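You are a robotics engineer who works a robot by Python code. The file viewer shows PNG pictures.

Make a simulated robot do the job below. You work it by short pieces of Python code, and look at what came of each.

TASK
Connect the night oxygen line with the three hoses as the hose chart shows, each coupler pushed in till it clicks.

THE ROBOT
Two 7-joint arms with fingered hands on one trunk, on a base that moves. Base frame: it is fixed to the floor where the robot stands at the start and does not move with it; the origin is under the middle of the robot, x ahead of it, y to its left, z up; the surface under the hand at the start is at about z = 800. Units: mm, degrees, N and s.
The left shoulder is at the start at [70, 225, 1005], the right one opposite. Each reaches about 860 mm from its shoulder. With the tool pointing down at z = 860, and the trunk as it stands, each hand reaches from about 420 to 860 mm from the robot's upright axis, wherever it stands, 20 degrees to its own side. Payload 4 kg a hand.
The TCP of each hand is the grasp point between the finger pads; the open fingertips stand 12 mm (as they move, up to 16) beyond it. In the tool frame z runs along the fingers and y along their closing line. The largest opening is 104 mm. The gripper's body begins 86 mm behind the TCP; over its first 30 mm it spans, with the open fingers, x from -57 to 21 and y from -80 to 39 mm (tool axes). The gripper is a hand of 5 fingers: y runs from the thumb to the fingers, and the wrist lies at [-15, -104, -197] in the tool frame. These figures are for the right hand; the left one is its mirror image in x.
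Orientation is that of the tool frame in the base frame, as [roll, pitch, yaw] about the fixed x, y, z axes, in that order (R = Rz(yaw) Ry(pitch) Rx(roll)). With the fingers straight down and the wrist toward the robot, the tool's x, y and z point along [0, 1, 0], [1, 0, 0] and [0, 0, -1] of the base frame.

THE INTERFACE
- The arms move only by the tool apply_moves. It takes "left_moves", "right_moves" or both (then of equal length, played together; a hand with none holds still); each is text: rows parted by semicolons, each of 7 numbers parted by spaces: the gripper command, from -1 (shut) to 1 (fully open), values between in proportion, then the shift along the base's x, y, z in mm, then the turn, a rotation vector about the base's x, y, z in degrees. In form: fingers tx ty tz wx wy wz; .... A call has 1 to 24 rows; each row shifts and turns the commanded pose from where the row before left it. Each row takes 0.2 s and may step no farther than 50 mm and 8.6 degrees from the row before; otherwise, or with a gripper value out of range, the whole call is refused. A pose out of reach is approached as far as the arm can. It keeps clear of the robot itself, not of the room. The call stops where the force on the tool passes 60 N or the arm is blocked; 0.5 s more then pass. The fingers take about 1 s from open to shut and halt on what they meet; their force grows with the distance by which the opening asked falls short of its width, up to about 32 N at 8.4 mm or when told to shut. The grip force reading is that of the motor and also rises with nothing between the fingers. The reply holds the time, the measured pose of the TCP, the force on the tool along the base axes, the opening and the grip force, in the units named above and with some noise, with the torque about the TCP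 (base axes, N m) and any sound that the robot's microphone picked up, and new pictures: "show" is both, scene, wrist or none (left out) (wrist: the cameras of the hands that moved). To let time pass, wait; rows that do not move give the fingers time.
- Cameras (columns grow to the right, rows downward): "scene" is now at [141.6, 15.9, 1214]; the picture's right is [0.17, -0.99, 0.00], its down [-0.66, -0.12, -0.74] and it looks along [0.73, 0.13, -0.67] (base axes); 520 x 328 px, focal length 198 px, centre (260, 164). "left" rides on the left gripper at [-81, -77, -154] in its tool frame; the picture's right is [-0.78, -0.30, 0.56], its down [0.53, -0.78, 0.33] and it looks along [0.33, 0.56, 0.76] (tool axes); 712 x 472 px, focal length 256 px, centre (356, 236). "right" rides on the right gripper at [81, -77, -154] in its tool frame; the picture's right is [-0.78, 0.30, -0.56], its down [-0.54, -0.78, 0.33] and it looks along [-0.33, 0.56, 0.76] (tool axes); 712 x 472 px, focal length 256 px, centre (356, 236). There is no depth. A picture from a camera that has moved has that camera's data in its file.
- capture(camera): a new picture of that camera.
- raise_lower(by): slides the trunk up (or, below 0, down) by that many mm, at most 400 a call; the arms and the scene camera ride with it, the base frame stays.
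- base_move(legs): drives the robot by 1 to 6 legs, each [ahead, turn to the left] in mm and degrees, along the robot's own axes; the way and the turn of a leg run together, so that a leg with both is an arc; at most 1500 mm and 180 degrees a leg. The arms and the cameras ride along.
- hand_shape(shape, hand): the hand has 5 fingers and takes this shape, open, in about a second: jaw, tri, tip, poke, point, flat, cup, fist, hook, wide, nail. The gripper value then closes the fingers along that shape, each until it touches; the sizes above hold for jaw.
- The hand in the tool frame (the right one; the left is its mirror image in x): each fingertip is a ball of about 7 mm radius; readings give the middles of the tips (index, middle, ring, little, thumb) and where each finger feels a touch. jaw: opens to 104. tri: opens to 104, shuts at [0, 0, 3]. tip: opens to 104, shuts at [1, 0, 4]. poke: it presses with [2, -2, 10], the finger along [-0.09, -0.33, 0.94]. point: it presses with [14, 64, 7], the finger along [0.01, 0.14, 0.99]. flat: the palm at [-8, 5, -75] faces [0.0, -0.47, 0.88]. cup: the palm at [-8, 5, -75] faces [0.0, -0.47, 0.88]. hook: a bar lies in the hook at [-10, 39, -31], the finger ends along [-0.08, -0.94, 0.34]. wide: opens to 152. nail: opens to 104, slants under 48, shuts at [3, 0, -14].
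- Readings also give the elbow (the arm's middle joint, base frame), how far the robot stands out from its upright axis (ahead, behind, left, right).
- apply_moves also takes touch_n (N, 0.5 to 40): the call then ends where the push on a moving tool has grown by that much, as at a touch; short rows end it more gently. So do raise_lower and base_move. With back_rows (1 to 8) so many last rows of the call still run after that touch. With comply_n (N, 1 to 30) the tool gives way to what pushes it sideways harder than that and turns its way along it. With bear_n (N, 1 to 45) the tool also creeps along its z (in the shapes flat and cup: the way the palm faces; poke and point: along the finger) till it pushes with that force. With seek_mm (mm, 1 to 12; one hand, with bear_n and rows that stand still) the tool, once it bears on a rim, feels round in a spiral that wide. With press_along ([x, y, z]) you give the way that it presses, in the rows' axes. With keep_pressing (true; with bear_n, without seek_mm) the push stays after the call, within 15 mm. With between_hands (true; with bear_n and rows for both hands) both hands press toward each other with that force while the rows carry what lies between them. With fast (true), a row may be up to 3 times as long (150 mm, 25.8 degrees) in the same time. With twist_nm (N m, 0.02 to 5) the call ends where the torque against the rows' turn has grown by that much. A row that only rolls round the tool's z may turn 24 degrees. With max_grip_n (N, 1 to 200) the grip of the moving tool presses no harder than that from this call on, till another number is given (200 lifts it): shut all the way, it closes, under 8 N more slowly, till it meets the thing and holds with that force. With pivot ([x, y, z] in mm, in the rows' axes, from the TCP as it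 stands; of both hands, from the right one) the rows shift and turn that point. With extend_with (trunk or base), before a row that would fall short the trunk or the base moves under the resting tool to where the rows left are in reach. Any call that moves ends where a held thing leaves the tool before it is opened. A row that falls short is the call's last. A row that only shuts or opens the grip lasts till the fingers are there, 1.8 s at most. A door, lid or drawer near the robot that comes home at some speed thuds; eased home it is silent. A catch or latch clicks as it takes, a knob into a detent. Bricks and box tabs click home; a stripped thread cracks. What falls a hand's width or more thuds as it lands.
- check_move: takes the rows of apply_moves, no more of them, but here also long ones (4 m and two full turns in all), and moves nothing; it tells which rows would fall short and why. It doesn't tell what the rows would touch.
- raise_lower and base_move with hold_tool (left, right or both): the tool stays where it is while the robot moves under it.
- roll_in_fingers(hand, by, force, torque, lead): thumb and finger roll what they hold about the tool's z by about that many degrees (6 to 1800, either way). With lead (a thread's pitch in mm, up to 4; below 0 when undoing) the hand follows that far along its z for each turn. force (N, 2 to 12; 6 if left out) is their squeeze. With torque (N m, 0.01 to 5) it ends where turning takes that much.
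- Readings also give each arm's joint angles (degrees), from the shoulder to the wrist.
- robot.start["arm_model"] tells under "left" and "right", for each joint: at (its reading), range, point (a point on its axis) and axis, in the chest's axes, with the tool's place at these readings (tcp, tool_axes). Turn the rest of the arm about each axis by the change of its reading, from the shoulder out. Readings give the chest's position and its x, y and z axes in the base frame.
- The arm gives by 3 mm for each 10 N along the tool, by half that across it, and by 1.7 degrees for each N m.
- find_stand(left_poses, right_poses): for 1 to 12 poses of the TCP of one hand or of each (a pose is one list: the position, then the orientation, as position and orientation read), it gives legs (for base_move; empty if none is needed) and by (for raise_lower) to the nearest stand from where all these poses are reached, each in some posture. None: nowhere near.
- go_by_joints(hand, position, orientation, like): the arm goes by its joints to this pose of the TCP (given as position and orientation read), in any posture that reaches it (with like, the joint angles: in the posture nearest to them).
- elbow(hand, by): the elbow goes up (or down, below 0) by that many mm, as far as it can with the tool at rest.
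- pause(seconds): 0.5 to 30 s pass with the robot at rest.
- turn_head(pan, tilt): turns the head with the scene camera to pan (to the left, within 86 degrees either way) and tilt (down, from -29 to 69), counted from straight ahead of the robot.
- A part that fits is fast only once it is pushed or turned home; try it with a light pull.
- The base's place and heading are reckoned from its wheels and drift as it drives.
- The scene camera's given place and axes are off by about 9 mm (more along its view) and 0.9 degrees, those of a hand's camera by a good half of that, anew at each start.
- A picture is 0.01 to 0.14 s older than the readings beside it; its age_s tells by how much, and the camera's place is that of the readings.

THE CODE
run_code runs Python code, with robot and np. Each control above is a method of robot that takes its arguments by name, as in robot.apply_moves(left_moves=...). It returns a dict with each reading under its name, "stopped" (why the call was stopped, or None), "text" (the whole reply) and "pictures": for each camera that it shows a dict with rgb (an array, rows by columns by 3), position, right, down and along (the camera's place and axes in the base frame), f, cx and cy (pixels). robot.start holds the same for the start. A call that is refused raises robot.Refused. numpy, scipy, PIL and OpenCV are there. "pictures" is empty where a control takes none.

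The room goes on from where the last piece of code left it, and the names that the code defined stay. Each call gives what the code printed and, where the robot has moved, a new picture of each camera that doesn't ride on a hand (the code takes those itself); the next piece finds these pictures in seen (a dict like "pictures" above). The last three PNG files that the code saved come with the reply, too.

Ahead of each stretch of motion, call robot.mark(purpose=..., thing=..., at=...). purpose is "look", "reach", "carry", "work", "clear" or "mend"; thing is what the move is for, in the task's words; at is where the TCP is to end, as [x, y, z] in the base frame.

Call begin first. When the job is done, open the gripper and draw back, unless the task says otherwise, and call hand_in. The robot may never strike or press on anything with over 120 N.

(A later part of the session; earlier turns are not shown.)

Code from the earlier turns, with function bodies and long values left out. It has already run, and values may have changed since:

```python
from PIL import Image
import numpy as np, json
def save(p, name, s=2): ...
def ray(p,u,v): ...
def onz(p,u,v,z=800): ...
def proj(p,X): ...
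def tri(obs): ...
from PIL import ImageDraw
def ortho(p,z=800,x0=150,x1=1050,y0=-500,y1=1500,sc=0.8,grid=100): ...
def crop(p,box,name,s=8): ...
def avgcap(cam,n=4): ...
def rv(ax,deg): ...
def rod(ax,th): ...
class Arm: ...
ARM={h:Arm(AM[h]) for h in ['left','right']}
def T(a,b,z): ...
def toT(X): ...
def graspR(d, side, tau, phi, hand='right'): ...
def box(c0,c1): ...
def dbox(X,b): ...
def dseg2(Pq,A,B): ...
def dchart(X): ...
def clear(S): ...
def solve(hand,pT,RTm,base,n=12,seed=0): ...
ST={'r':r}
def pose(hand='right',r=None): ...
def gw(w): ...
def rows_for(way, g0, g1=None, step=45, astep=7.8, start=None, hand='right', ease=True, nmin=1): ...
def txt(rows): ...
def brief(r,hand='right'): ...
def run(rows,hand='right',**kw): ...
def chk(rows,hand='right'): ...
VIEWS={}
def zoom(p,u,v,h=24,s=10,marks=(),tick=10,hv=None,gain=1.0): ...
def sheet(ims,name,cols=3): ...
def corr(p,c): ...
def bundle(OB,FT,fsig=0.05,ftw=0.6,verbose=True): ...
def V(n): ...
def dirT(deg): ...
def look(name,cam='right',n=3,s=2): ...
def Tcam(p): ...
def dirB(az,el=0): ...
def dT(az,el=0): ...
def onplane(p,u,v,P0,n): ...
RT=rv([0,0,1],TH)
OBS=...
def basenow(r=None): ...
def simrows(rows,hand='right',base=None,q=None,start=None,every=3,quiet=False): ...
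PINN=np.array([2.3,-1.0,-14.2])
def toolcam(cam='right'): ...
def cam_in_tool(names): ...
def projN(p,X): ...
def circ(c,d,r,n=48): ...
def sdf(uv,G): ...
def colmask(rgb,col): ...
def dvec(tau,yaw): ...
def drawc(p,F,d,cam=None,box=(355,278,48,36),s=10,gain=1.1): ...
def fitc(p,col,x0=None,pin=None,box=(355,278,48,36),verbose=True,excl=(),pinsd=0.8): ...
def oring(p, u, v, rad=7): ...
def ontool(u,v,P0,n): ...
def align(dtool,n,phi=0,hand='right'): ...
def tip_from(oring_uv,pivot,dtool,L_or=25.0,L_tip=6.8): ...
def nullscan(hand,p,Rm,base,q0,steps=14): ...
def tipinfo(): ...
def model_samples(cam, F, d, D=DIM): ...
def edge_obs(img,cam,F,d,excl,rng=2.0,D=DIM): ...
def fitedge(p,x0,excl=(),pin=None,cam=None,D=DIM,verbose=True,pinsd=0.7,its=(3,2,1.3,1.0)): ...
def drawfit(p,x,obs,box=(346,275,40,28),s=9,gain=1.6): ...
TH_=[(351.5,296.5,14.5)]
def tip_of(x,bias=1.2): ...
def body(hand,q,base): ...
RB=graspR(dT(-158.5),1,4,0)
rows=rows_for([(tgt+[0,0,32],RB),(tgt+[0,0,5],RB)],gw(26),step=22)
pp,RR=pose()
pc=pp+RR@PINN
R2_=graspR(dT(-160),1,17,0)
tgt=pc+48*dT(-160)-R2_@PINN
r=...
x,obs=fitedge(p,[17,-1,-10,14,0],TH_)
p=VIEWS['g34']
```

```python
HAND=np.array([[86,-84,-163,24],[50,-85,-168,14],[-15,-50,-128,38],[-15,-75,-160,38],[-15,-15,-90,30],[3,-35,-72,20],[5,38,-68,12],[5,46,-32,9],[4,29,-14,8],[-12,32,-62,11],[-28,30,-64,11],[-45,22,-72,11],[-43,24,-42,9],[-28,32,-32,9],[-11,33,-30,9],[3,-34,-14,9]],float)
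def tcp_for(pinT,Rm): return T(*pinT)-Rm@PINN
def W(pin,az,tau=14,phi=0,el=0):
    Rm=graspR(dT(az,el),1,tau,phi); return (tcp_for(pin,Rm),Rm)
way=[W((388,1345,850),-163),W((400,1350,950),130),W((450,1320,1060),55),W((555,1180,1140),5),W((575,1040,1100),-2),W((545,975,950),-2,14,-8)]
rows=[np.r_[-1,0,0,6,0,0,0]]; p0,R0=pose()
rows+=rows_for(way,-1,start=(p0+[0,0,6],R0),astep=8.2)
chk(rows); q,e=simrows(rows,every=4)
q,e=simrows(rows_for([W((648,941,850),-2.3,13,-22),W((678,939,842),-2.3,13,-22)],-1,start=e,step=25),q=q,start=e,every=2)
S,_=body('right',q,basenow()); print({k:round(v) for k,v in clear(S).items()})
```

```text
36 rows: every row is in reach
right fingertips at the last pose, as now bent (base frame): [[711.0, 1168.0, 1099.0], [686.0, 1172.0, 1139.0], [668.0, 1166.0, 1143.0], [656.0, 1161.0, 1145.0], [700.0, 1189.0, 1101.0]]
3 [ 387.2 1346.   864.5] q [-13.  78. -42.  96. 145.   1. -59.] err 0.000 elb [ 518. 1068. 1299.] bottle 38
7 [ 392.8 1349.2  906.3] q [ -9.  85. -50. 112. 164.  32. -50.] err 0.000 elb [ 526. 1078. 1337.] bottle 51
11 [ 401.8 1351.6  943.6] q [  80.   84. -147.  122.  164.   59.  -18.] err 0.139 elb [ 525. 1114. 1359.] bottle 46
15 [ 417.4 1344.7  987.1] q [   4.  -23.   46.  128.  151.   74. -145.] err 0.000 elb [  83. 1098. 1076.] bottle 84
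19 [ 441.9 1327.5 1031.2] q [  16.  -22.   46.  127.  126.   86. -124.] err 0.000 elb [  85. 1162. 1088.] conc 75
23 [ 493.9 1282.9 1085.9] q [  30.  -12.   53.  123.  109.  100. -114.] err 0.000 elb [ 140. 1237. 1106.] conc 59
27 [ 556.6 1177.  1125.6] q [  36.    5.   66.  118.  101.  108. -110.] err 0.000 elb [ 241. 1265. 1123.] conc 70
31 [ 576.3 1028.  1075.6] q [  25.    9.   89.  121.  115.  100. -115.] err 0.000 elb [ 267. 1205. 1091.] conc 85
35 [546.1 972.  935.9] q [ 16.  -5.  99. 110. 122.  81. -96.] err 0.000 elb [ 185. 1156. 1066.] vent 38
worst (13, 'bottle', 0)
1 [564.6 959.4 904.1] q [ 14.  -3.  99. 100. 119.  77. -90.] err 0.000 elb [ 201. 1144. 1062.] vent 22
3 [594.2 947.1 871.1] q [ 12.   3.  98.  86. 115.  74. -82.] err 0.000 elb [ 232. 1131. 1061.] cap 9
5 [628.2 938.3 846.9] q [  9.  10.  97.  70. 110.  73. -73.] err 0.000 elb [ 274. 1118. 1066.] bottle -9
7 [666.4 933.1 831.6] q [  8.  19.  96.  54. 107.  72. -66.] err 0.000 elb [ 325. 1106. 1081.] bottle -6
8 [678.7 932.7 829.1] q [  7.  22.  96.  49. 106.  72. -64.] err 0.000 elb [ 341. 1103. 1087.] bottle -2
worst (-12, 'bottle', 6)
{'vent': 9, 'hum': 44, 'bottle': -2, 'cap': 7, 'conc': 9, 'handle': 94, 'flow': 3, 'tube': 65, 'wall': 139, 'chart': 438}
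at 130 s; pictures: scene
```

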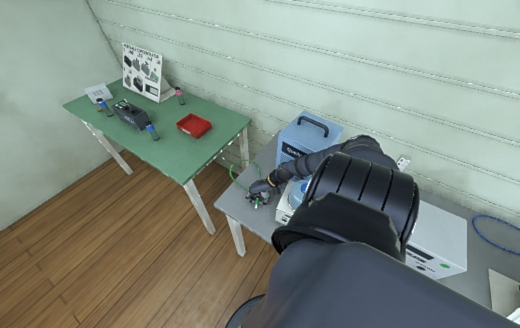

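```python
def clear(S):
    out={k:(dbox(S[:,:3],b)-S[:,3]).min() for k,b in OBS.items() if k not in('table','bottle','cap')}
    out['chart']=(dchart(S[:,:3])-S[:,3]).min()
    X=S[:,:3]; rr=np.hypot(X[:,0]-456,X[:,1]-1162)
    out['bottle']=(np.hypot(np.maximum(rr-28,0),np.maximum(X[:,2]-962,0))-24-S[:,3]).min()
    out['cap']=(np.hypot(np.maximum(rr-19,0),np.maximum(X[:,2]-1000,0))-S[:,3]).min()
    return out
OBS['hum']=box([366,1085,800],[528,1255,910]); OBS['conc']=box([560,1156,800],[772,1360,1062])
pf,Rf=W((678,939,842),-2.3,13,-22)
for q0 in ([7,22,96,49,-74,-72,116],):
  for t in nullscan('right',pf,Rf,basenow(),q0,18)[::2]:
    print(round(t[0]),np.round(t[1]),np.round(t[2]),'%.3f'%t[3],{k:round(v) for k,v in clear(t[4]).items() if v<45})
```

```text
4 [-23.  64. -37.  49.  65. -76. 168.] [ 490. 1024. 1233.] 0.000 {'vent': 9, 'conc': 15, 'flow': 3}
7 [-29.  59. -19.  49.  53. -81. 165.] [ 478. 1002. 1219.] 0.000 {'vent': 9, 'conc': 15, 'flow': 3}
12 [-31.  52.  -2.  49.  39. -86. 160.] [ 461.  984. 1199.] 0.000 {'vent': 9, 'conc': 15, 'flow': 3}
19 [-30.  45.  13.  49.  23. -90. 153.] [ 438.  973. 1175.] 0.000 {'vent': 9, 'conc': 15, 'flow': 3}
24 [-27.  39.  27.  49.   7. -91. 146.] [ 414.  973. 1150.] 0.000 {'vent': 9, 'conc': 15, 'flow': 3}
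24 [-22.  33.  41.  49.  -9. -91. 139.] [ 390.  983. 1127.] 0.000 {'vent': 9, 'conc': 15, 'flow': 3}
26 [-16.  28.  54.  49. -26. -89. 131.] [ 368. 1004. 1107.] 0.000 {'vent': 9, 'conc': 15, 'flow': 3, 'bottle': 44}
30 [ -9.  24.  68.  49. -42. -85. 125.] [ 352. 1033. 1092.] 0.000 {'vent': 9, 'conc': 15, 'flow': 3, 'bottle': 29, 'cap': 44}
36 [ -1.  22.  82.  49. -58. -79. 120.] [ 342. 1067. 1086.] 0.000 {'vent': 9, 'conc': 15, 'flow': 3, 'bottle': 17, 'cap': 26}
43 [  7.  22.  96.  49. -74. -72. 116.] [ 341. 1104. 1087.] 0.000 {'vent': 9, 'conc': 13, 'flow': 3, 'bottle': 8, 'cap': 11}
37 [ 15.  24. 110.  49. -90. -64. 115.] [ 348. 1138. 1097.] 0.000 {'vent': 9, 'conc': 5, 'flow': 3, 'bottle': 7, 'cap': 3}
24 [  22.   27.  123.   49. -107.  -56.  117.] [ 361. 1166. 1113.] 0.000 {'vent': 9, 'conc': -4, 'flow': 3, 'bottle': 11, 'cap': 6}
12 [  28.   31.  135.   49. -124.  -50.  120.] [ 379. 1185. 1133.] 0.000 {'vent': 9, 'conc': -11, 'flow': 3, 'bottle': 19, 'cap': 16}
0 [  32.   36.  147.   49. -143.  -45.  126.] [ 399. 1196. 1155.] 0.000 {'vent': 9, 'conc': -16, 'flow': 3, 'bottle': 30, 'cap': 29}
-11 [  36.   41.  158.   49. -161.  -42.  134.] [ 419. 1198. 1175.] 0.000 {'vent': 9, 'conc': -19, 'flow': 3, 'bottle': 41, 'cap': 43}
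-22 [  38.   46.  169.   49. -180.  -41.  143.] [ 437. 1194. 1194.] 0.000 {'vent': 9, 'conc': -23, 'flow': 3}
-34 [  39.   52.  181.   49. -198.  -42.  151.] [ 455. 1184. 1211.] 0.000 {'vent': 9, 'conc': -21, 'flow': 3}
-52 [  38.   57.  194.   49. -216.  -45.  159.] [ 470. 1168. 1225.] 0.000 {'vent': 9, 'conc': -14, 'flow': 3}
-60 [  36.   59.  202.   49. -224.  -47.  162.] [ 477. 1159. 1232.] 0.000 {'vent': 9, 'conc': -9, 'flow': 3}
at 130 s; pictures: none, as the robot has not moved
```

```python
b0=basenow(); qn=np.array(ST['r']['right_joint angles'])
def fkT(q,base,hand='right'):
    Rb=rv([0,0,1],base[2]); x,Rm,pts,axs=ARM[hand].fk(q); return Rb@x+[base[0],base[1],base[3]],Rb@Rm
def simjoint(qa,qb,base,n=10,hand='right'):
    for t in np.linspace(0,1,n+1):
        q=qa+(qb-qa)*t; x,Rm=fkT(q,base,hand); S,pts=body(hand,q,base); d=Rm@dvec(13,0)
        print(np.round(x+Rm@PINN),'az %d el %d'%(np.degrees(np.arctan2(d[1],d[0])),np.degrees(np.arcsin(d[2]))),np.round(pts[3]),{k:round(v) for k,v in clear(S).items() if v<50})
p0,R0=pose()
sc=nullscan('right',p0,R0,b0,qn,8)
for t in sc[8:]: print(np.round(t[1]),np.round(t[2]),{k:round(v) for k,v in clear(t[4]).items() if v<45})
qt=sc[13][1]
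way=[W((388,1345,850),-165),W((400,1350,930),135),W((450,1320,1050),60),W((555,1180,1140),5),W((575,1040,1100),-2),W((545,975,950),-2,14,-8)]
rows=rows_for(way,-1,astep=8.2); q,e=simrows(rows,q=qt,every=4)
```

```text
[ -5.  61. -39.  71. 139. -26. -74.] [ 482. 1072. 1213.] {'hum': 15, 'conc': 24, 'bottle': 17, 'cap': 24}
[ -8.  59. -32.  71. 131. -28. -70.] [ 476. 1062. 1204.] {'hum': 15, 'conc': 24, 'bottle': 15, 'cap': 20}
[-11.  56. -26.  71. 123. -31. -66.] [ 469. 1053. 1193.] {'hum': 15, 'conc': 24, 'bottle': 12, 'cap': 15}
[-13.  53. -19.  71. 115. -34. -63.] [ 460. 1043. 1182.] {'hum': 15, 'conc': 24, 'bottle': 8, 'cap': 10}
[-15.  49. -12.  71. 108. -38. -60.] [ 448. 1034. 1168.] {'hum': 15, 'conc': 24, 'bottle': 4, 'cap': 4}
[-16.  45.  -5.  71. 100. -42. -59.] [ 433. 1026. 1153.] {'hum': 15, 'conc': 24, 'bottle': 0, 'cap': -2}
[-16.  41.   2.  71.  93. -47. -58.] [ 415. 1021. 1138.] {'hum': 15, 'conc': 24, 'bottle': -4, 'cap': -8}
[-15.  36.   9.  71.  86. -52. -58.] [ 396. 1018. 1122.] {'hum': 15, 'conc': 24, 'bottle': -7, 'cap': -14}
[-14.  31.  15.  71.  80. -57. -59.] [ 374. 1020. 1107.] {'hum': 15, 'conc': 24, 'bottle': -10, 'cap': -18}
3 [ 388.3 1346.8  870.7] q [-37.  54.   2. 100.  59. -23.  10.] err 0.000 elb [ 469.  973. 1217.] bottle 38
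7 [ 396.1 1350.6  901.7] q [-34.  27.  19. 113.  23. -47.  39.] err 0.000 elb [ 359.  923. 1132.] bottle 58
11 [ 407.7 1350.   943.6] q [-25.  11.  23. 123.  -3. -70.  57.] err 0.000 elb [ 270.  949. 1083.] hum 78
15 [ 427.4 1338.2  992. ] q [-12.   3.  25. 127. -23. -92.  71.] err 0.000 elb [ 224. 1013. 1058.] conc 78
19 [ 455.5 1317.5 1041.4] q [   1.    2.   28.  126.  -41. -113.   80.] err 0.000 elb [ 220. 1093. 1055.] conc 60
23 [ 520.1 1254.1 1103. ] q [  22.    1.   49.  122.  -65. -115.   71.] err 0.000 elb [ 217. 1204. 1084.] conc 54
27 [ 563.  1138.  1120.7] q [  27.    9.   67.  121.  -73. -114.   69.] err 0.000 elb [ 266. 1223. 1100.] conc 64
31 [ 572.7 1006.5 1046.6] q [  16.    6.   89.  120.  -58. -101.   72.] err 0.000 elb [ 250. 1159. 1070.] conc 103
34 [546.1 972.  935.9] q [ 11.  -6.  94. 110. -55. -85.  87.] err 0.000 elb [ 183. 1128. 1059.] vent 38
worst (14, 'cap', 0)
at 130 s; pictures: none, as the robot has not moved
```

```python
p0,R0=pose()
wayA=[W((386,1362,830),-162),W((392,1430,880),-175)]
rowsA=[np.r_[-1,0,0,6,0,0,0]]+rows_for(wayA,-1,start=(p0+[0,0,6],R0),step=30,ease=False)
q,e=simrows(rowsA,every=2)
wayB=[W((420,1440,940),120),W((480,1400,1060),50),W((550,1290,1135),-2)]
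for k in (0,3,5,7):
    sc=nullscan('right',e[0],e[1],b0,q,8); qt=sc[8+k][1]; print('tuck',k,np.round(sc[8+k][2]),{kk:round(v) for kk,v in clear(sc[8+k][4]).items() if v<45})
    rowsB=rows_for(wayB,-1,start=e,astep=8.2); q2,e2=simrows(rowsB,q=qt,start=e,every=5)
```

```text
1 [ 384.2 1364.6  817.5] q [ -2.  67. -45.  80. 135. -16. -65.] err 0.000 elb [ 496. 1080. 1239.] bottle 37
3 [ 383.2 1406.6  850.8] q [ 16.  72. -65.  85. 127.  -7. -42.] err 0.000 elb [ 506. 1113. 1271.] conc 52
4 [ 390.7 1430.9  865.7] q [ 32.  73. -82.  85. 122.  -4. -28.] err 0.000 elb [ 508. 1135. 1289.] conc 55
worst (19, 'hum', 0)
tuck 0 [ 508. 1135. 1289.] {}
4 [ 405.2 1438.5  894.6] q [  83.   69. -147.   99.  164.   34.  -23.] err 0.037 elb [ 500. 1199. 1351.] conc 97
9 [ 428.2 1440.8  942.7] q [  -1.    1.   28.  108.  163.   73. -130.] err 0.000 elb [ 213. 1081. 1053.] conc 86
14 [ 464.  1416.5 1016. ] q [  15.   -4.   32.  109.  134.   95. -109.] err 0.000 elb [ 183. 1170. 1070.] conc 57
19 [ 509.4 1362.5 1080.7] q [ 30.   1.  40. 102. 114. 115. -93.] err 0.000 elb [ 216. 1245. 1106.] conc 42
23 [ 551.2 1289.  1120.7] q [ 44.   5.  57.  99.  95. 115. -88.] err 0.000 elb [ 238. 1304. 1157.] conc 64
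worst (40, 'conc', 16)
tuck 3 [ 506. 1118. 1274.] {}
4 [ 405.2 1438.5  894.6] q [-15.  60. -16. 100.  18. -38.  78.] err 0.000 elb [ 481. 1046. 1213.] cap 95
9 [ 428.2 1440.8  942.7] q [ -9.  46.  -7. 108.   5. -78. 100.] err 0.000 elb [ 435. 1052. 1153.] conc 86
14 [ 464.  1416.5 1016. ] q [   3.   36.    1.  109.   -4. -115.  113.] err 0.000 elb [ 392. 1105. 1118.] conc 56
19 [ 509.4 1362.5 1080.7] q [  30.    1.   40.  102.  -66. -115.   87.] err 0.000 elb [ 215. 1245. 1106.] conc 42
23 [ 551.2 1289.  1120.7] q [  44.    5.   57.   99.  -85. -115.   92.] err 0.000 elb [ 238. 1304. 1157.] conc 64
worst (40, 'conc', 16)
tuck 5 [ 502. 1100. 1256.] {}
4 [ 405.2 1438.5  894.6] q [-17.  55. -10. 100.  20. -40.  70.] err 0.000 elb [ 469. 1035. 1195.] cap 89
9 [ 428.2 1440.8  942.7] q [-10.  40.  -2. 108.   2. -79.  94.] err 0.000 elb [ 411. 1046. 1131.] conc 86
14 [ 464.  1416.5 1016. ] q [   3.   33.    3.  109.   -7. -115.  109.] err 0.000 elb [ 379. 1106. 1109.] conc 57
19 [ 509.4 1362.5 1080.7] q [  30.    1.   40.  102.  -66. -115.   87.] err 0.000 elb [ 215. 1245. 1106.] conc 42
23 [ 551.2 1289.  1120.7] q [  44.    5.   57.   99.  -85. -115.   92.] err 0.000 elb [ 238. 1304. 1157.] conc 64
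worst (40, 'conc', 16)
tuck 7 [ 491. 1078. 1229.] {}
4 [ 405.2 1438.5  894.6] q [-18.  48.  -3. 100.  22. -43.  59.] err 0.000 elb [ 444. 1021. 1167.] cap 79
9 [ 428.2 1440.8  942.7] q [-10.  31.   5. 108.  -2. -79.  84.] err 0.000 elb [ 372. 1041. 1103.] conc 86
14 [ 464.  1416.5 1016. ] q [   4.   25.    9.  109.  -17. -113.  100.] err 0.000 elb [ 340. 1111. 1088.] conc 57
19 [ 509.4 1362.5 1080.7] q [  30.    1.   40.  102.  -66. -115.   87.] err 0.000 elb [ 215. 1245. 1106.] conc 42
23 [ 551.2 1289.  1120.7] q [  44.    5.   57.   99.  -85. -115.   92.] err 0.000 elb [ 238. 1304. 1157.] conc 64
worst (40, 'conc', 16)
at 130 s; pictures: none, as the robot has not moved
```

```python
look('g35','right');look('l35','left');look('s35','scene')
```

```text
at 130 s; pictures: g35.png, l35.png, s35.png
```

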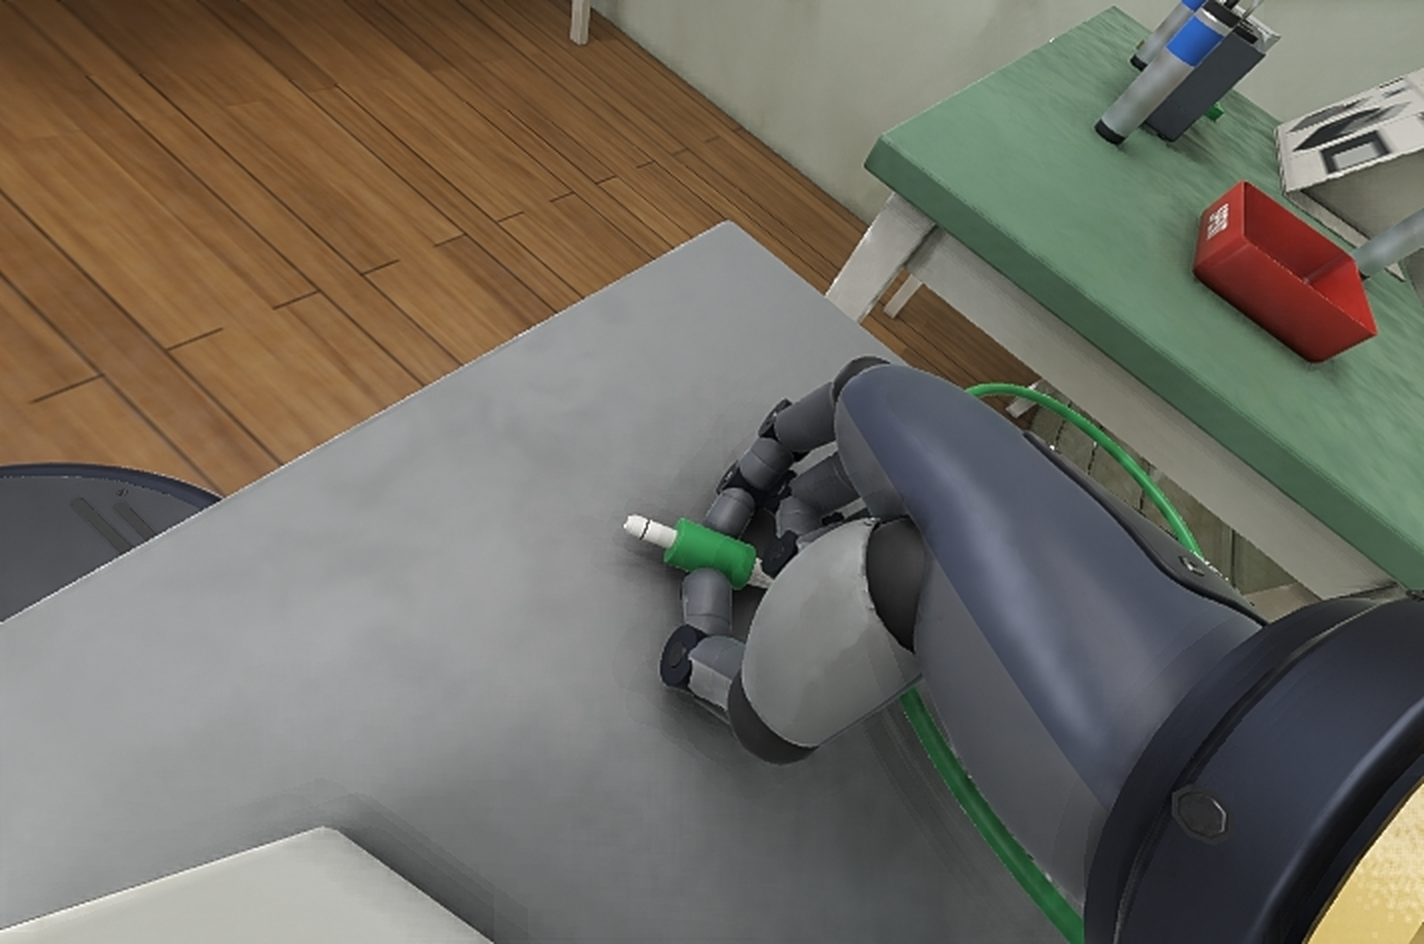

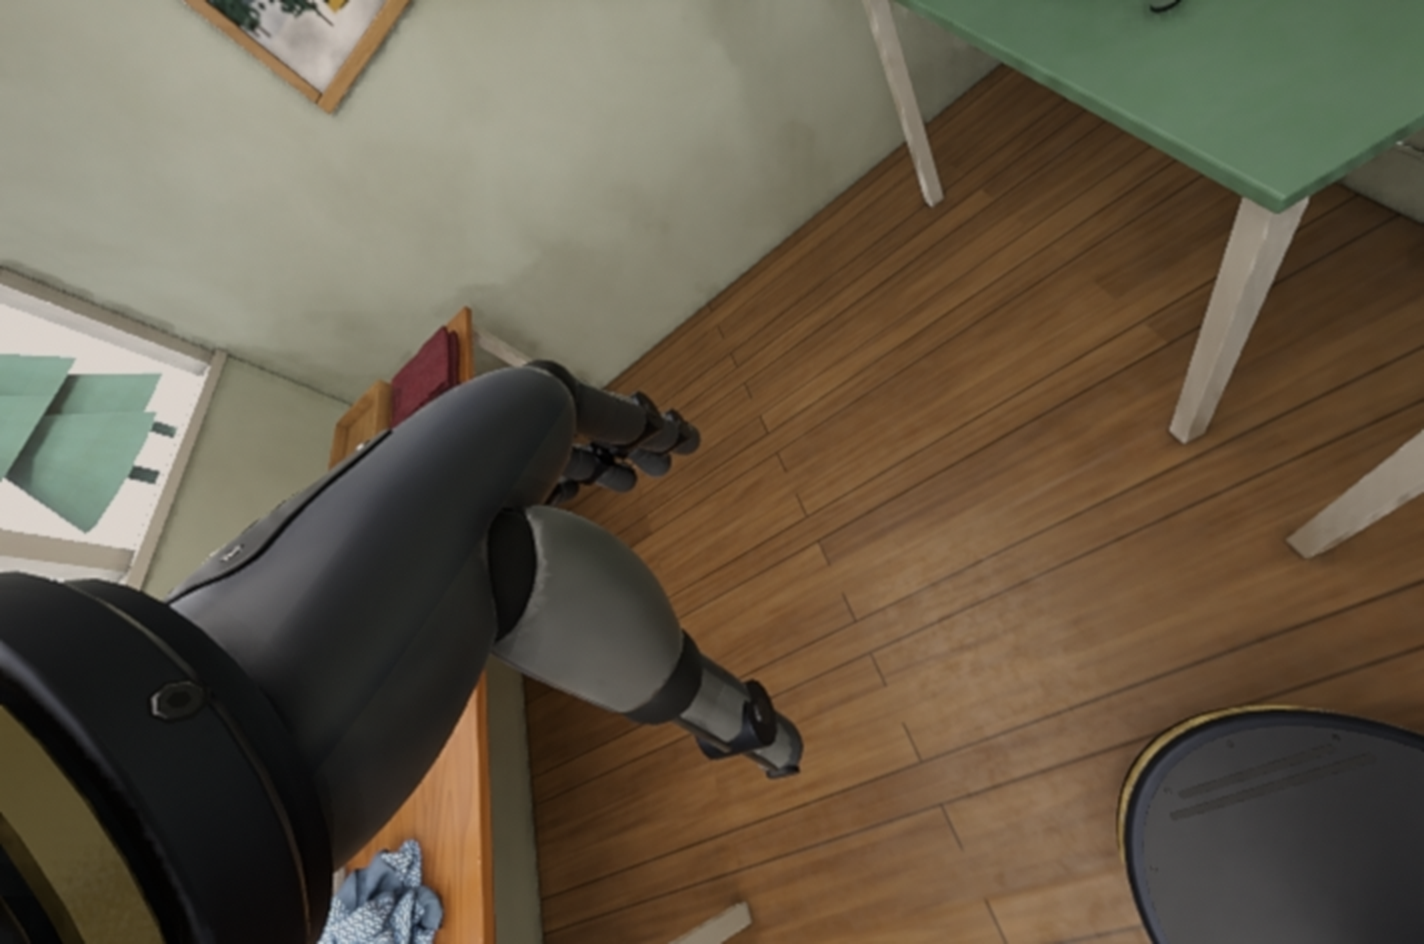

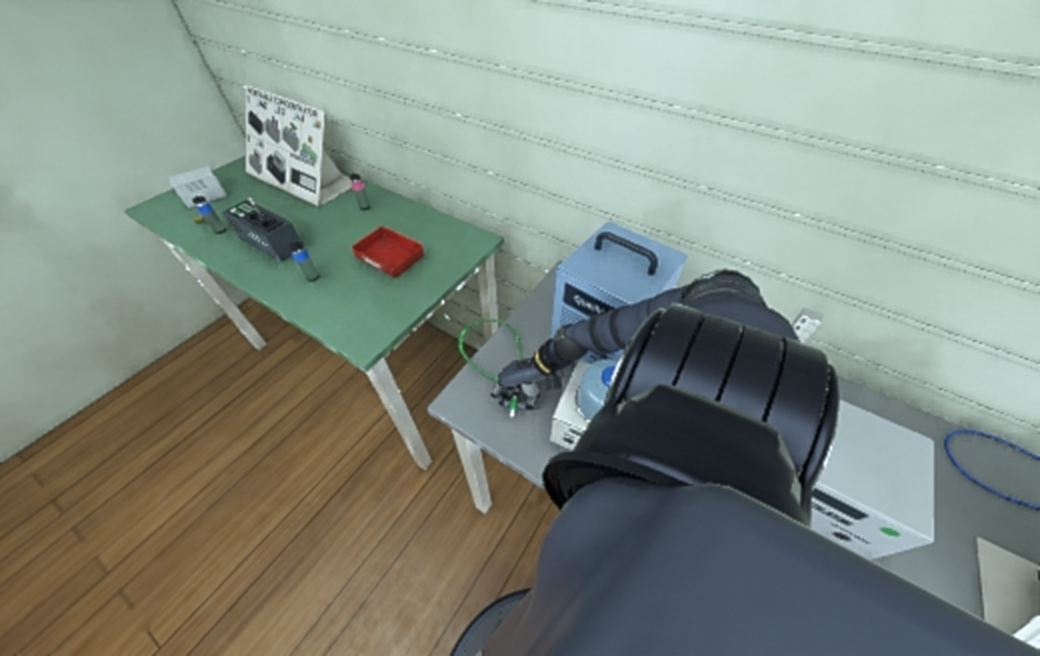

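```python
ims=[]
for nme in ['g0','g1','g2','g3','g4','g5','l5','g12','l12','g13','g14','g15','g16','g17','g18','g19']:
    p=VIEWS[nme]; im=Image.fromarray(p['rgb']).resize((474,314)); d=ImageDraw.Draw(im); d.text((4,4),nme+' '+str(np.round(toT(p['position']))),fill=(255,0,0)); ims.append(im)
sheet(ims,'all.png',4)
ims=[]
for nme in ['s3','s4','s5','s6','s7','R','R2']:
    p=VIEWS[nme]; im=Image.fromarray(p['rgb']).resize((780,492)); d=ImageDraw.Draw(im); d.text((4,4),nme+' '+str(np.round(toT(p['position']))),fill=(255,0,0)); ims.append(im)
sheet(ims,'all2.png',2)
```

```text
at 130 s; pictures: all.png, all2.png
```

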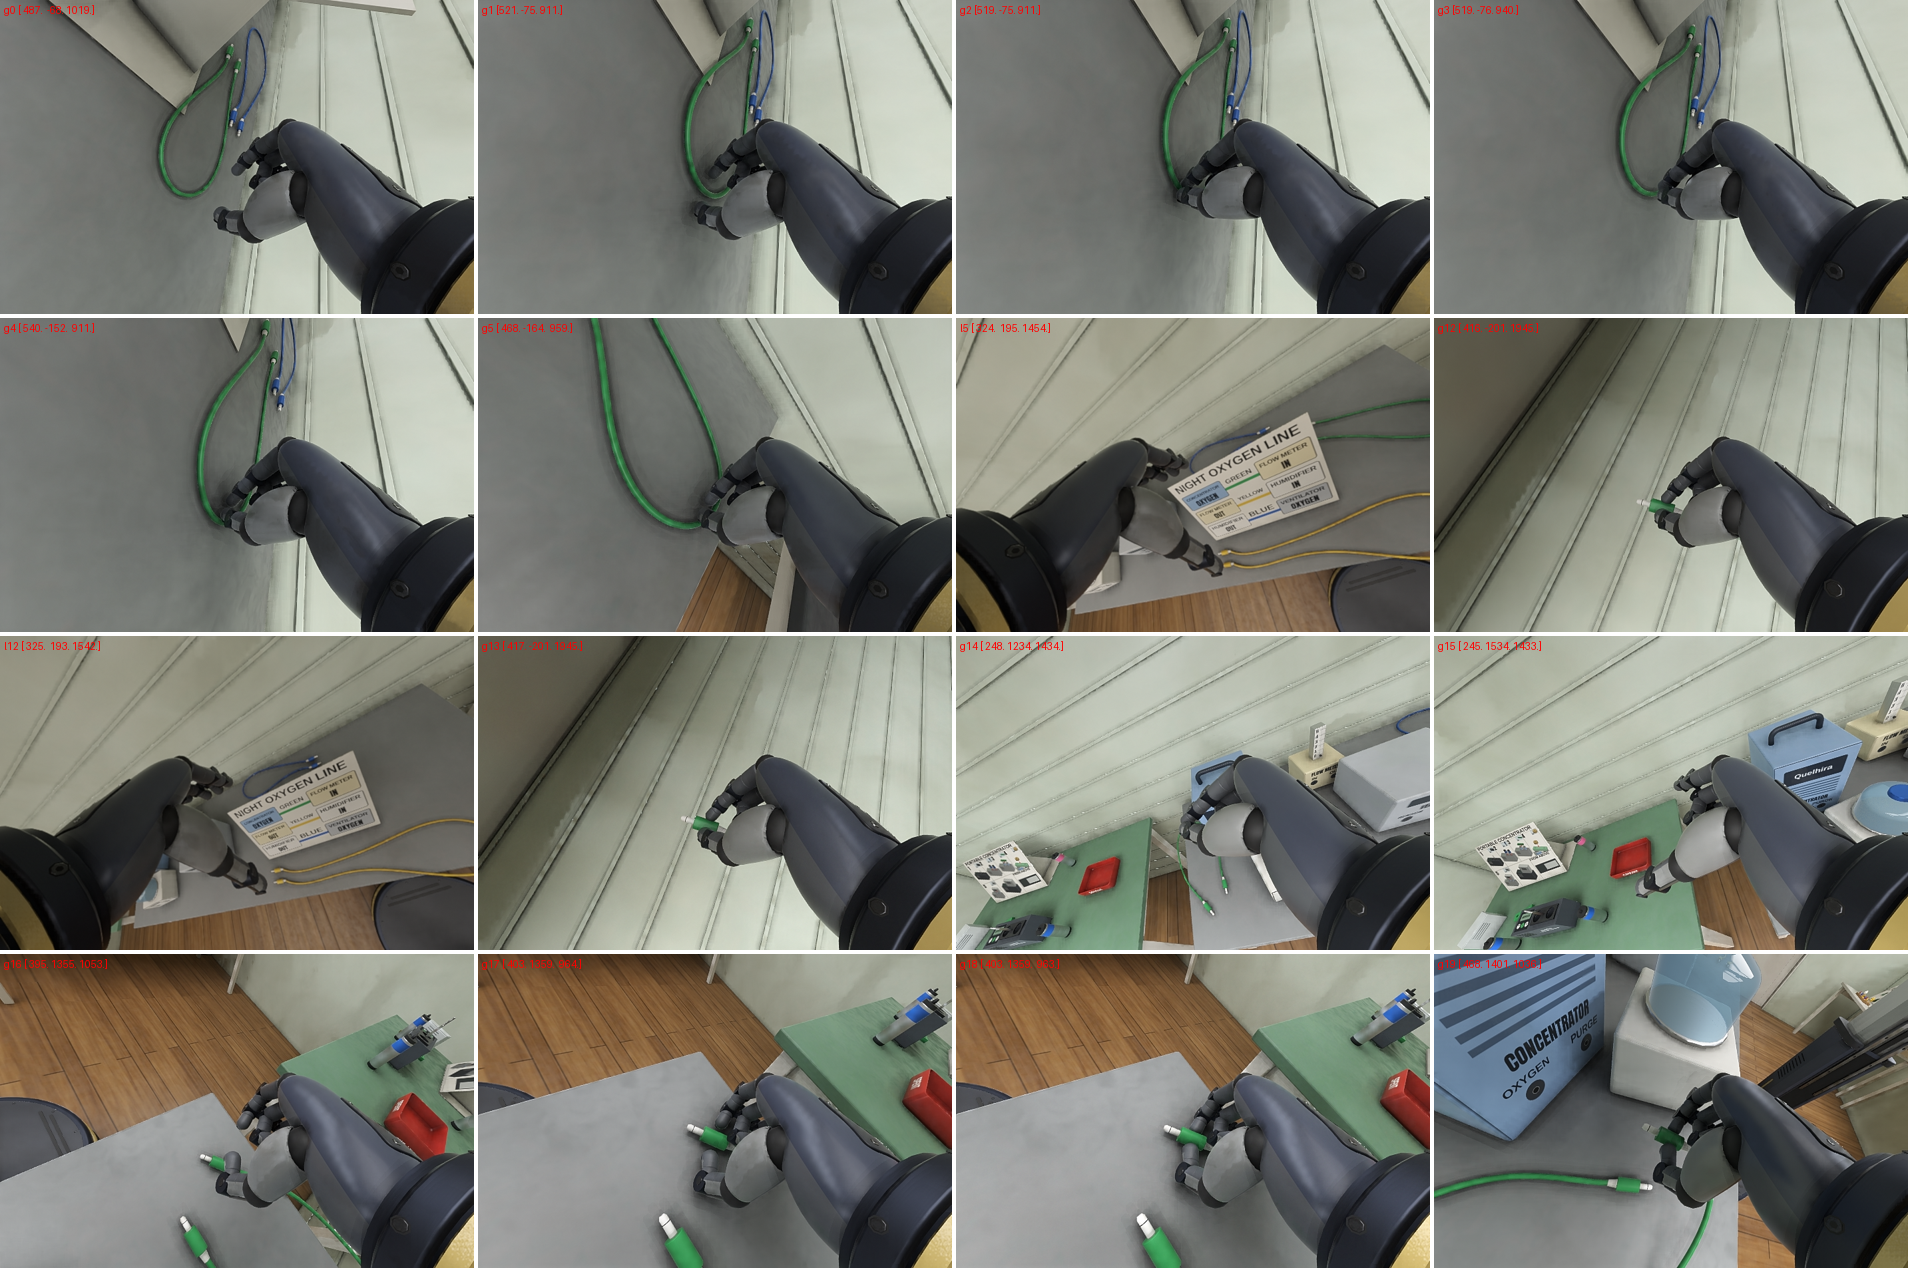

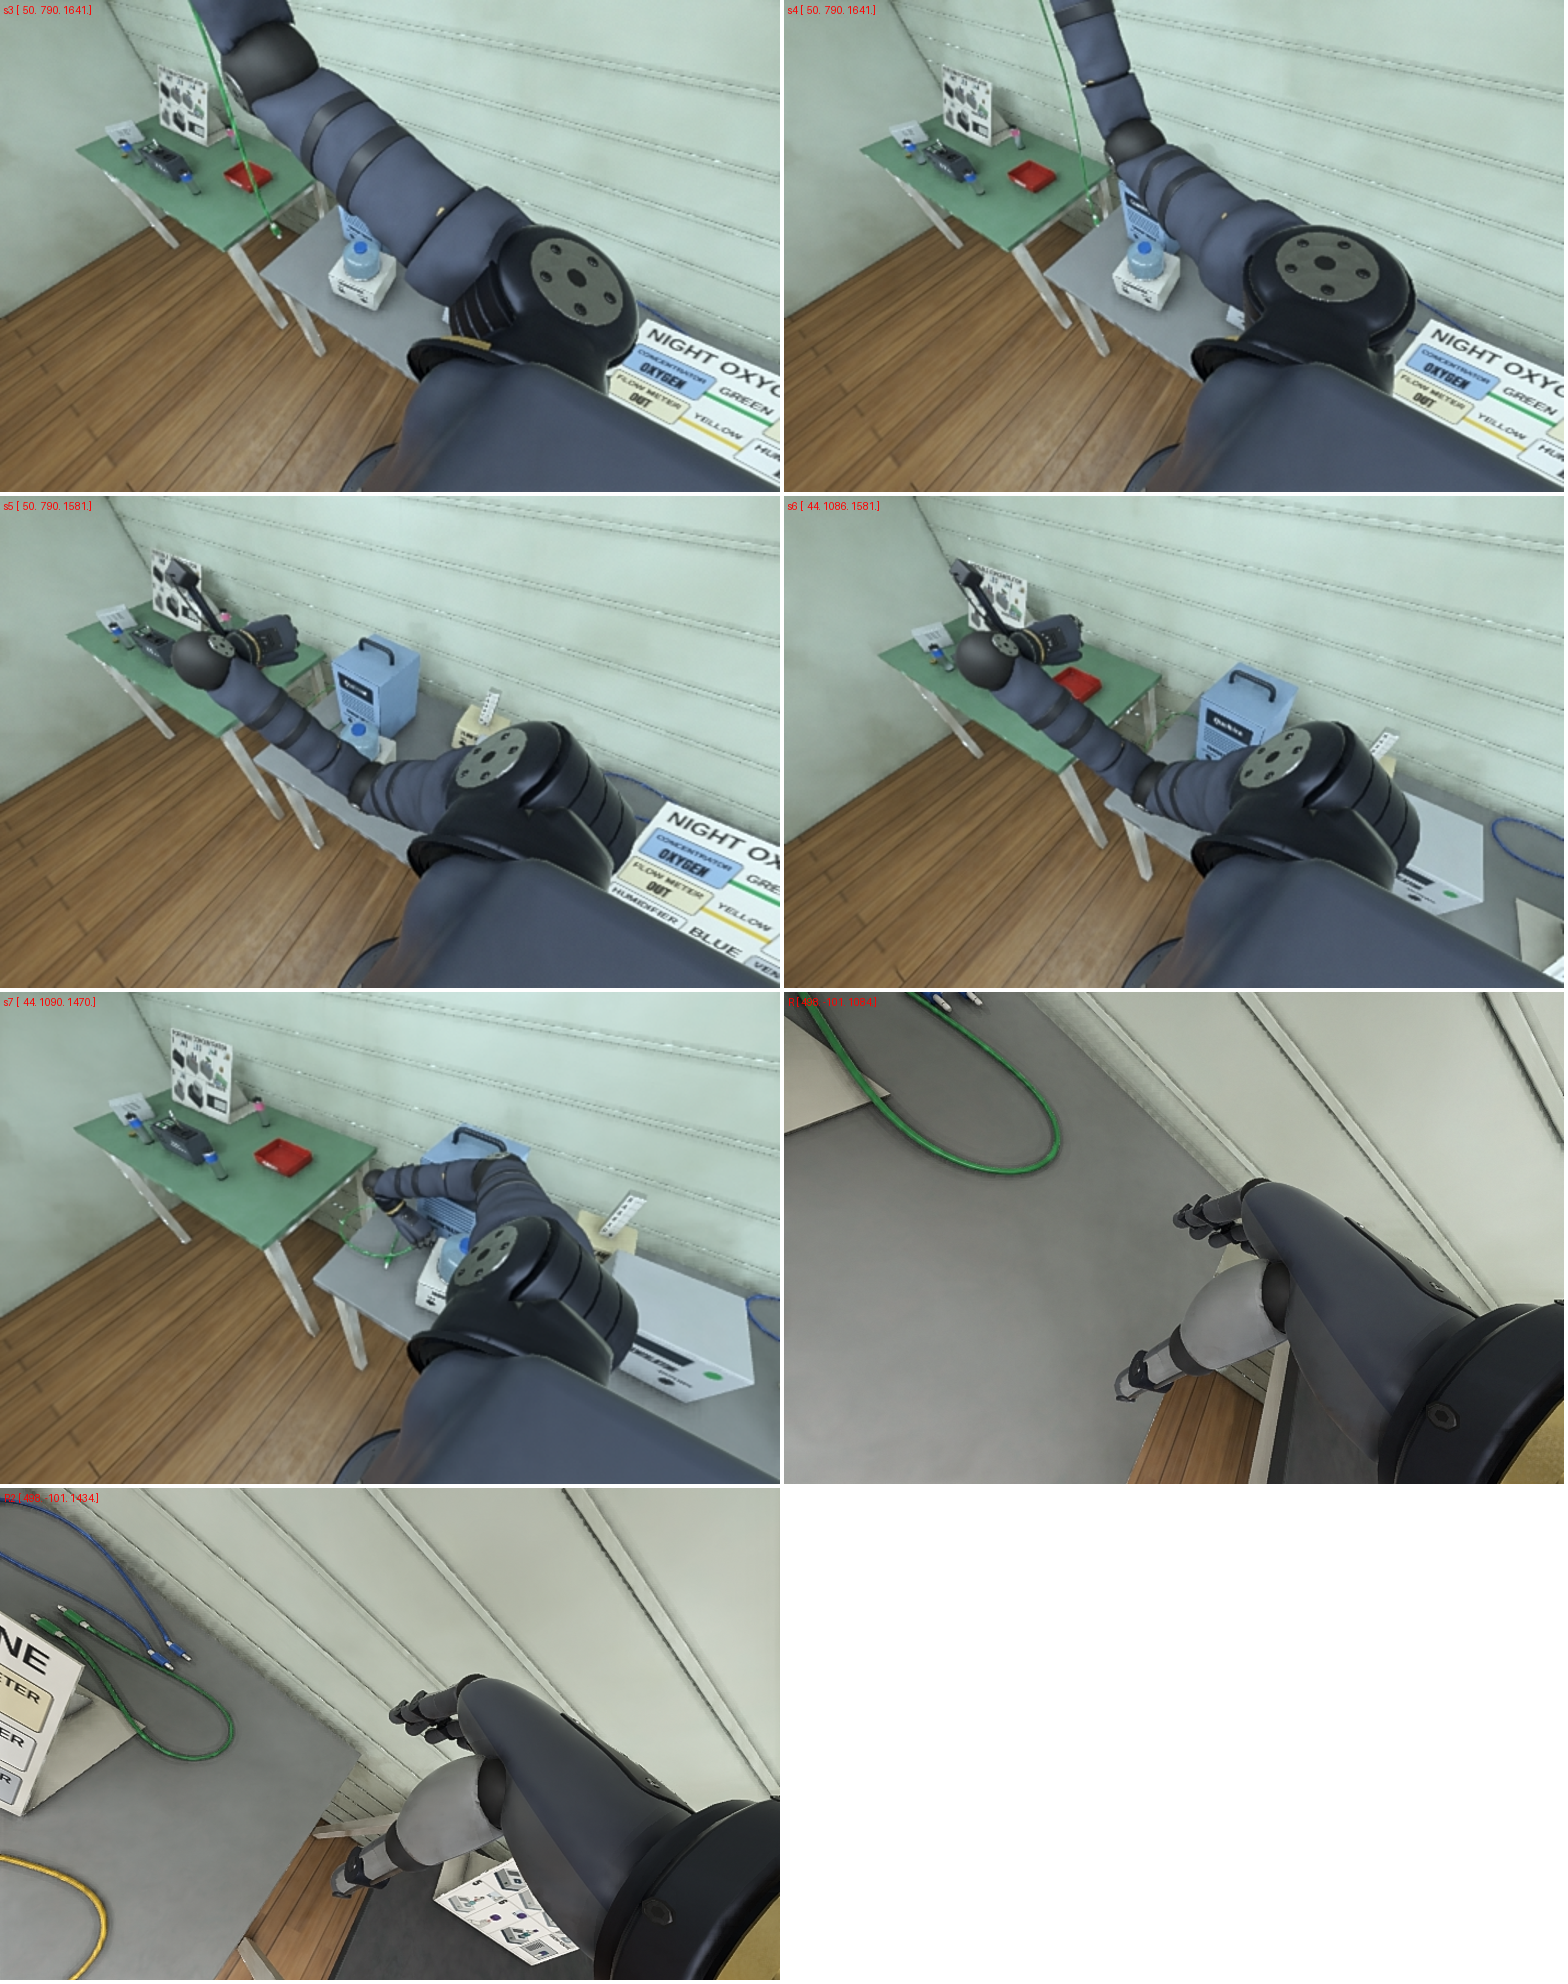

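```python
a=zoom(VIEWS['g14'],600,200,h=110,s=5,tick=20,hv=90); b=zoom(VIEWS['g15'],620,170,h=92,s=5,tick=20,hv=110)
sheet([a,b],'z.png',2)
way=[W((389,1356,830),-162,13),W((392,1430,880),-175,13)]
rows=rows_for(way,-1)
simrows(rows,every=1); chk(rows)
```

```text
0 [ 388.4 1354.3  811.8] q [ -5.  66. -42.  79. 137. -17. -69.] err 0.000 elb [ 494. 1073. 1236.] bottle 28
1 [ 385.8 1376.3  837.6] q [  2.  71. -52.  85. 133.  -9. -56.] err 0.000 elb [ 505. 1090. 1262.] conc 45
2 [ 387.3 1408.5  858.1] q [ 23.  74. -74.  87. 126.  -4. -38.] err 0.000 elb [ 510. 1120. 1285.] conc 55
3 [ 391.  1430.9  865.6] q [ 40.  74. -92.  86. 124.  -1. -28.] err 0.000 elb [ 508. 1144. 1296.] conc 58
worst (28, 'bottle', 0)
4 rows: every row is in reach
right fingertips at the last pose, as now bent (base frame): [[633.0, 1352.0, 879.0], [652.0, 1337.0, 919.0], [670.0, 1333.0, 923.0], [683.0, 1331.0, 925.0], [632.0, 1328.0, 881.0]]
at 130 s; pictures: scene
```

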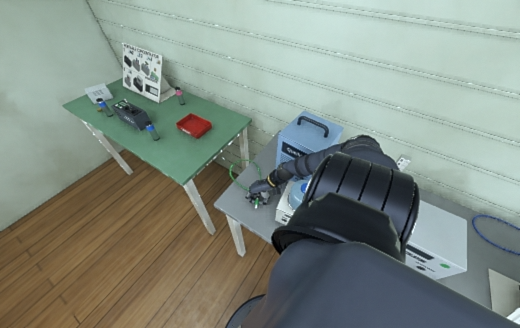

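```python
import os; print(os.getcwd())
sheet([a,b],'zz36.png',2)
```

```text
/workdir/runs/start0
at 130 s; pictures: none, as the robot has not moved
```

View /workdir/runs/start0/zz36.png

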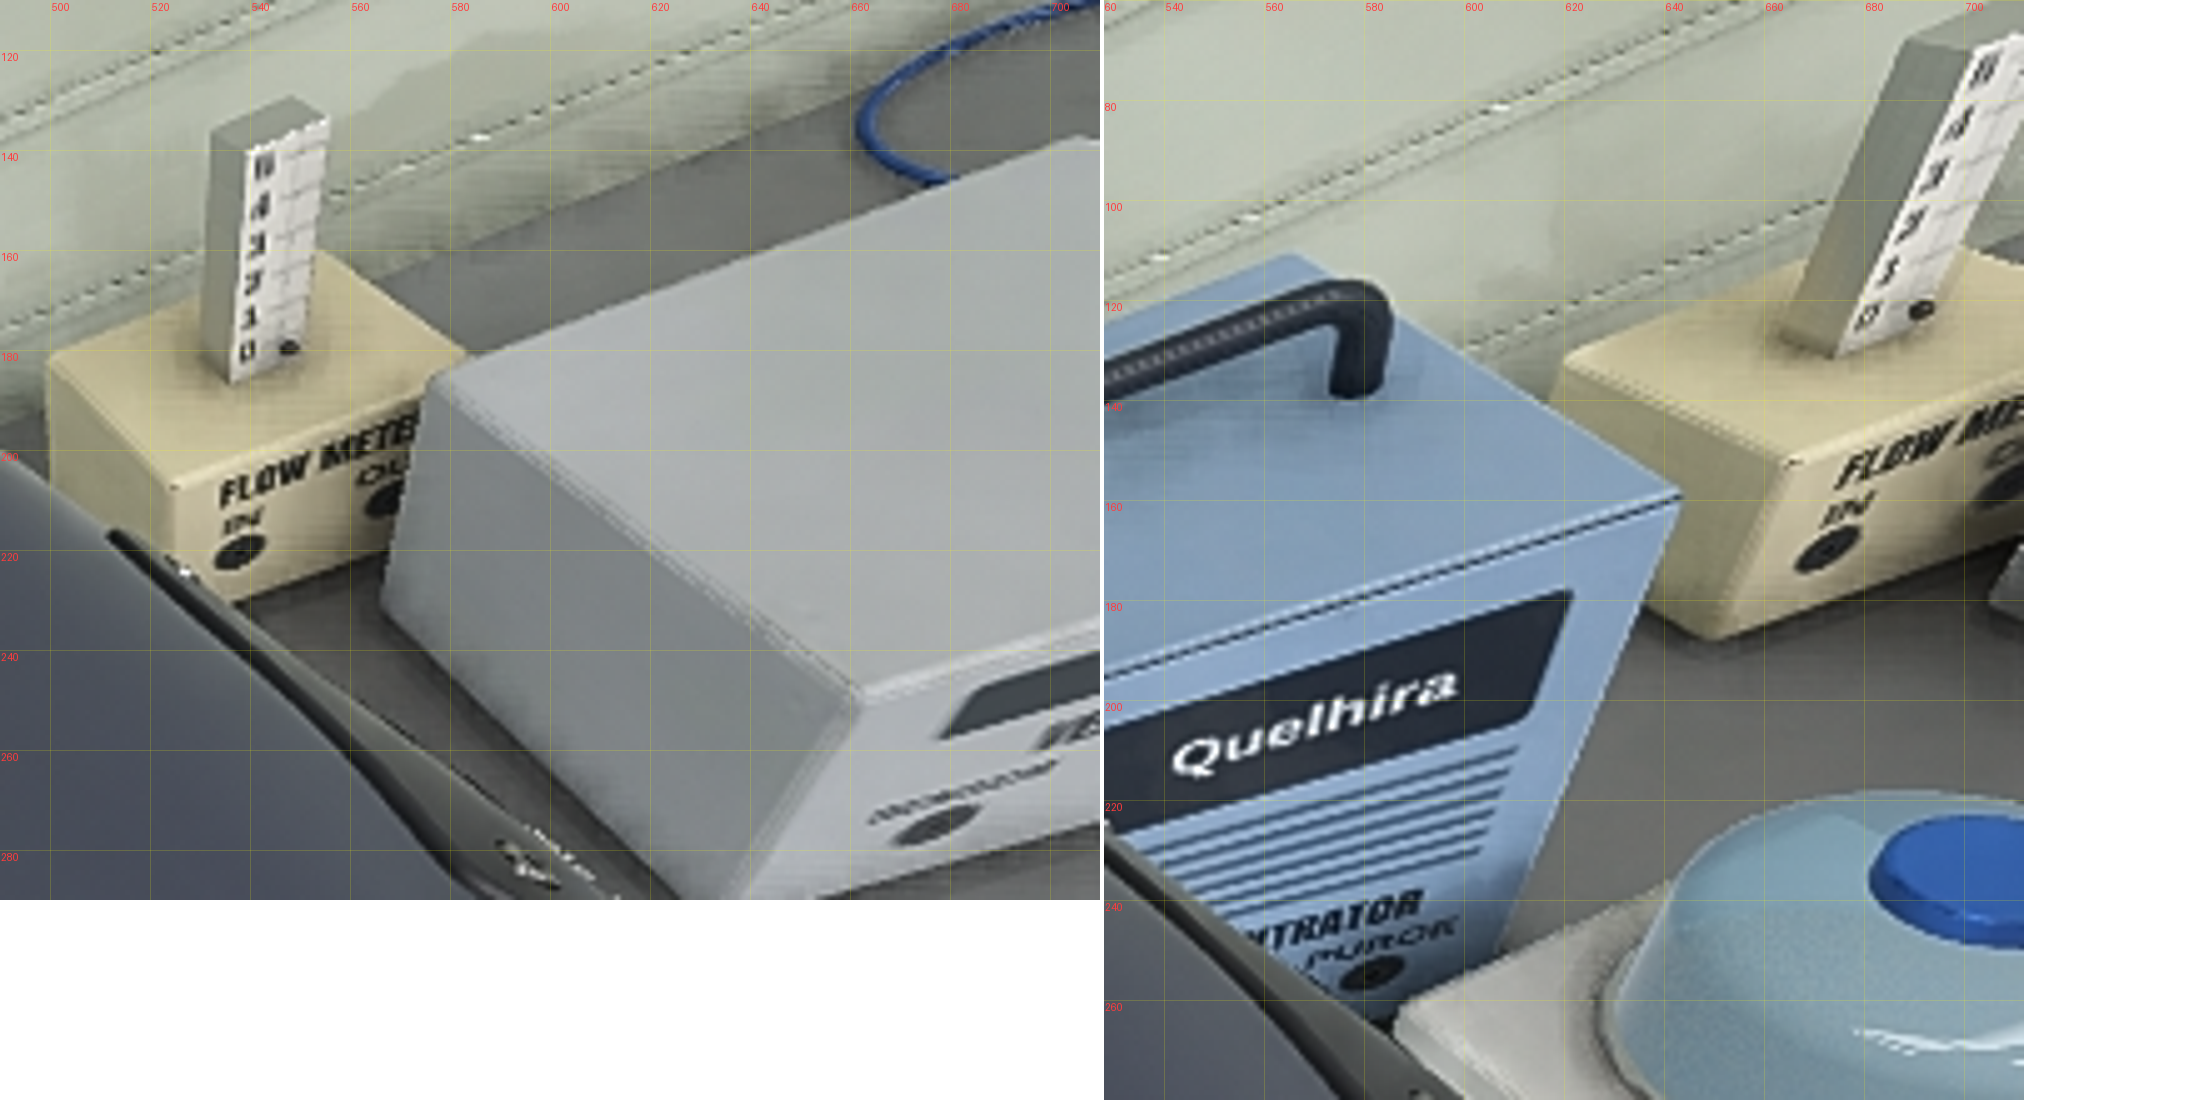

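```python
b0=basenow(); print(b0)
import time
t0=time.time()
for db in (-350,-230,-120,0,100):
  for zc in (1200,1280,1380):
    base=(b0[0]-db*np.sin(np.radians(b0[2]-90)),b0[1]+db,b0[2],zc)
    p,Rm=W((678,939,842),-2.3,13,-22)
    res=solve('right',toT(p),RT.T@Rm,base,n=6)
    res=[r for r in res if r[2][5]<0]
    if res:
        ns=nullscan('right',p,Rm,base,res[0][2],steps=8)
        best=None
        for m,qq,el,e,S in ns:
            if e>2e-3: continue
            c=clear(S); c2={k:v for k,v in c.items() if k not in('flow','vent')}
            sc=min(m*2,min(c2.values()))
            if best is None or sc>best[0]: best=(sc,m,qq,el,{k:round(v) for k,v in c.items() if v<45})
        print(db,zc,'score %.0f marg %.0f'%best[:2],np.round(best[2]),np.round(best[3]),best[4])
    else: print(db,zc,'none')
print(time.time()-t0)
print(HAND)
```

```text
(np.float64(-24.927486806888922), np.float64(991.9412030969843), 91.1, np.float64(1383.4))
-350 1200 score 15 marg 11 [  75.   59. -132.   38.   98. -103.  161.] [ 478.  894. 1141.] {'vent': 9, 'conc': 15, 'flow': 3}
-350 1280 none
-350 1380 none
-230 1200 none
-230 1280 score 13 marg 7 [  12.   68.  -43.   53.   58. -106.  165.] [ 503.  885. 1149.] {'vent': 9, 'conc': 15, 'flow': 3}
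-230 1380 none
-120 1200 score 4 marg 2 [-64. 117. -31.  82. 118. -60. 169.] [ 497. 1087. 1247.] {'vent': 9, 'conc': 15, 'flow': 3}
-120 1280 score 15 marg 7 [ -34.   62.    8.   68.   44. -108.  163.] [ 495.  884. 1142.] {'vent': 9, 'conc': 15, 'flow': 3}
-120 1380 score 15 marg 11 [ -5.  56. -28.  40.  47. -91. 161.] [ 470.  953. 1188.] {'vent': 9, 'conc': 15, 'flow': 3}
0 1200 score 6 marg 6 [ -18.   23.   72.   88.  -37. -109.  100.] [345. 980. 916.] {'vent': 9, 'hum': 6, 'conc': 15, 'flow': 3, 'bottle': 29}
0 1280 score 15 marg 9 [ -47.   41.   38.   75.   18. -106.  147.] [ 430.  907. 1105.] {'vent': 9, 'conc': 15, 'flow': 3}
0 1380 score 15 marg 16 [-32.  48.   9.  50.  28. -89. 156.] [ 447.  972. 1182.] {'vent': 9, 'conc': 15, 'flow': 3}
100 1200 score 15 marg 10 [ -40.   22.   73.   86.  -15. -105.  110.] [341. 980. 968.] {'vent': 9, 'hum': 19, 'conc': 15, 'flow': 3, 'bottle': 29}
100 1280 score 15 marg 13 [-53.  32.  48.  74.  11. -97. 138.] [ 388.  961. 1105.] {'vent': 9, 'conc': 15, 'flow': 3}
100 1380 score 15 marg 33 [-30.  29.  52.  48. -12. -82. 133.] [ 371. 1039. 1129.] {'vent': 9, 'conc': 15, 'flow': 3, 'bottle': 40}
2.6060690879821777
[[  86.  -84. -163.   24.]
 [  50.  -85. -168.   14.]
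 [ -15.  -50. -128.   38.]
 [ -15.  -75. -160.   38.]
 [ -15.  -15.  -90.   30.]
 [   3.  -35.  -72.   20.]
 [   5.   38.  -68.   12.]
 [   5.   46.  -32.    9.]
 [   4.   29.  -14.    8.]
 [ -12.   32.  -62.   11.]
 [ -28.   30.  -64.   11.]
 [ -45.   22.  -72.   11.]
 [ -43.   24.  -42.    9.]
 [ -28.   32.  -32.    9.]
 [ -11.   33.  -30.    9.]
 [   3.  -34.  -14.    9.]]
at 130 s; pictures: none, as the robot has not moved
```

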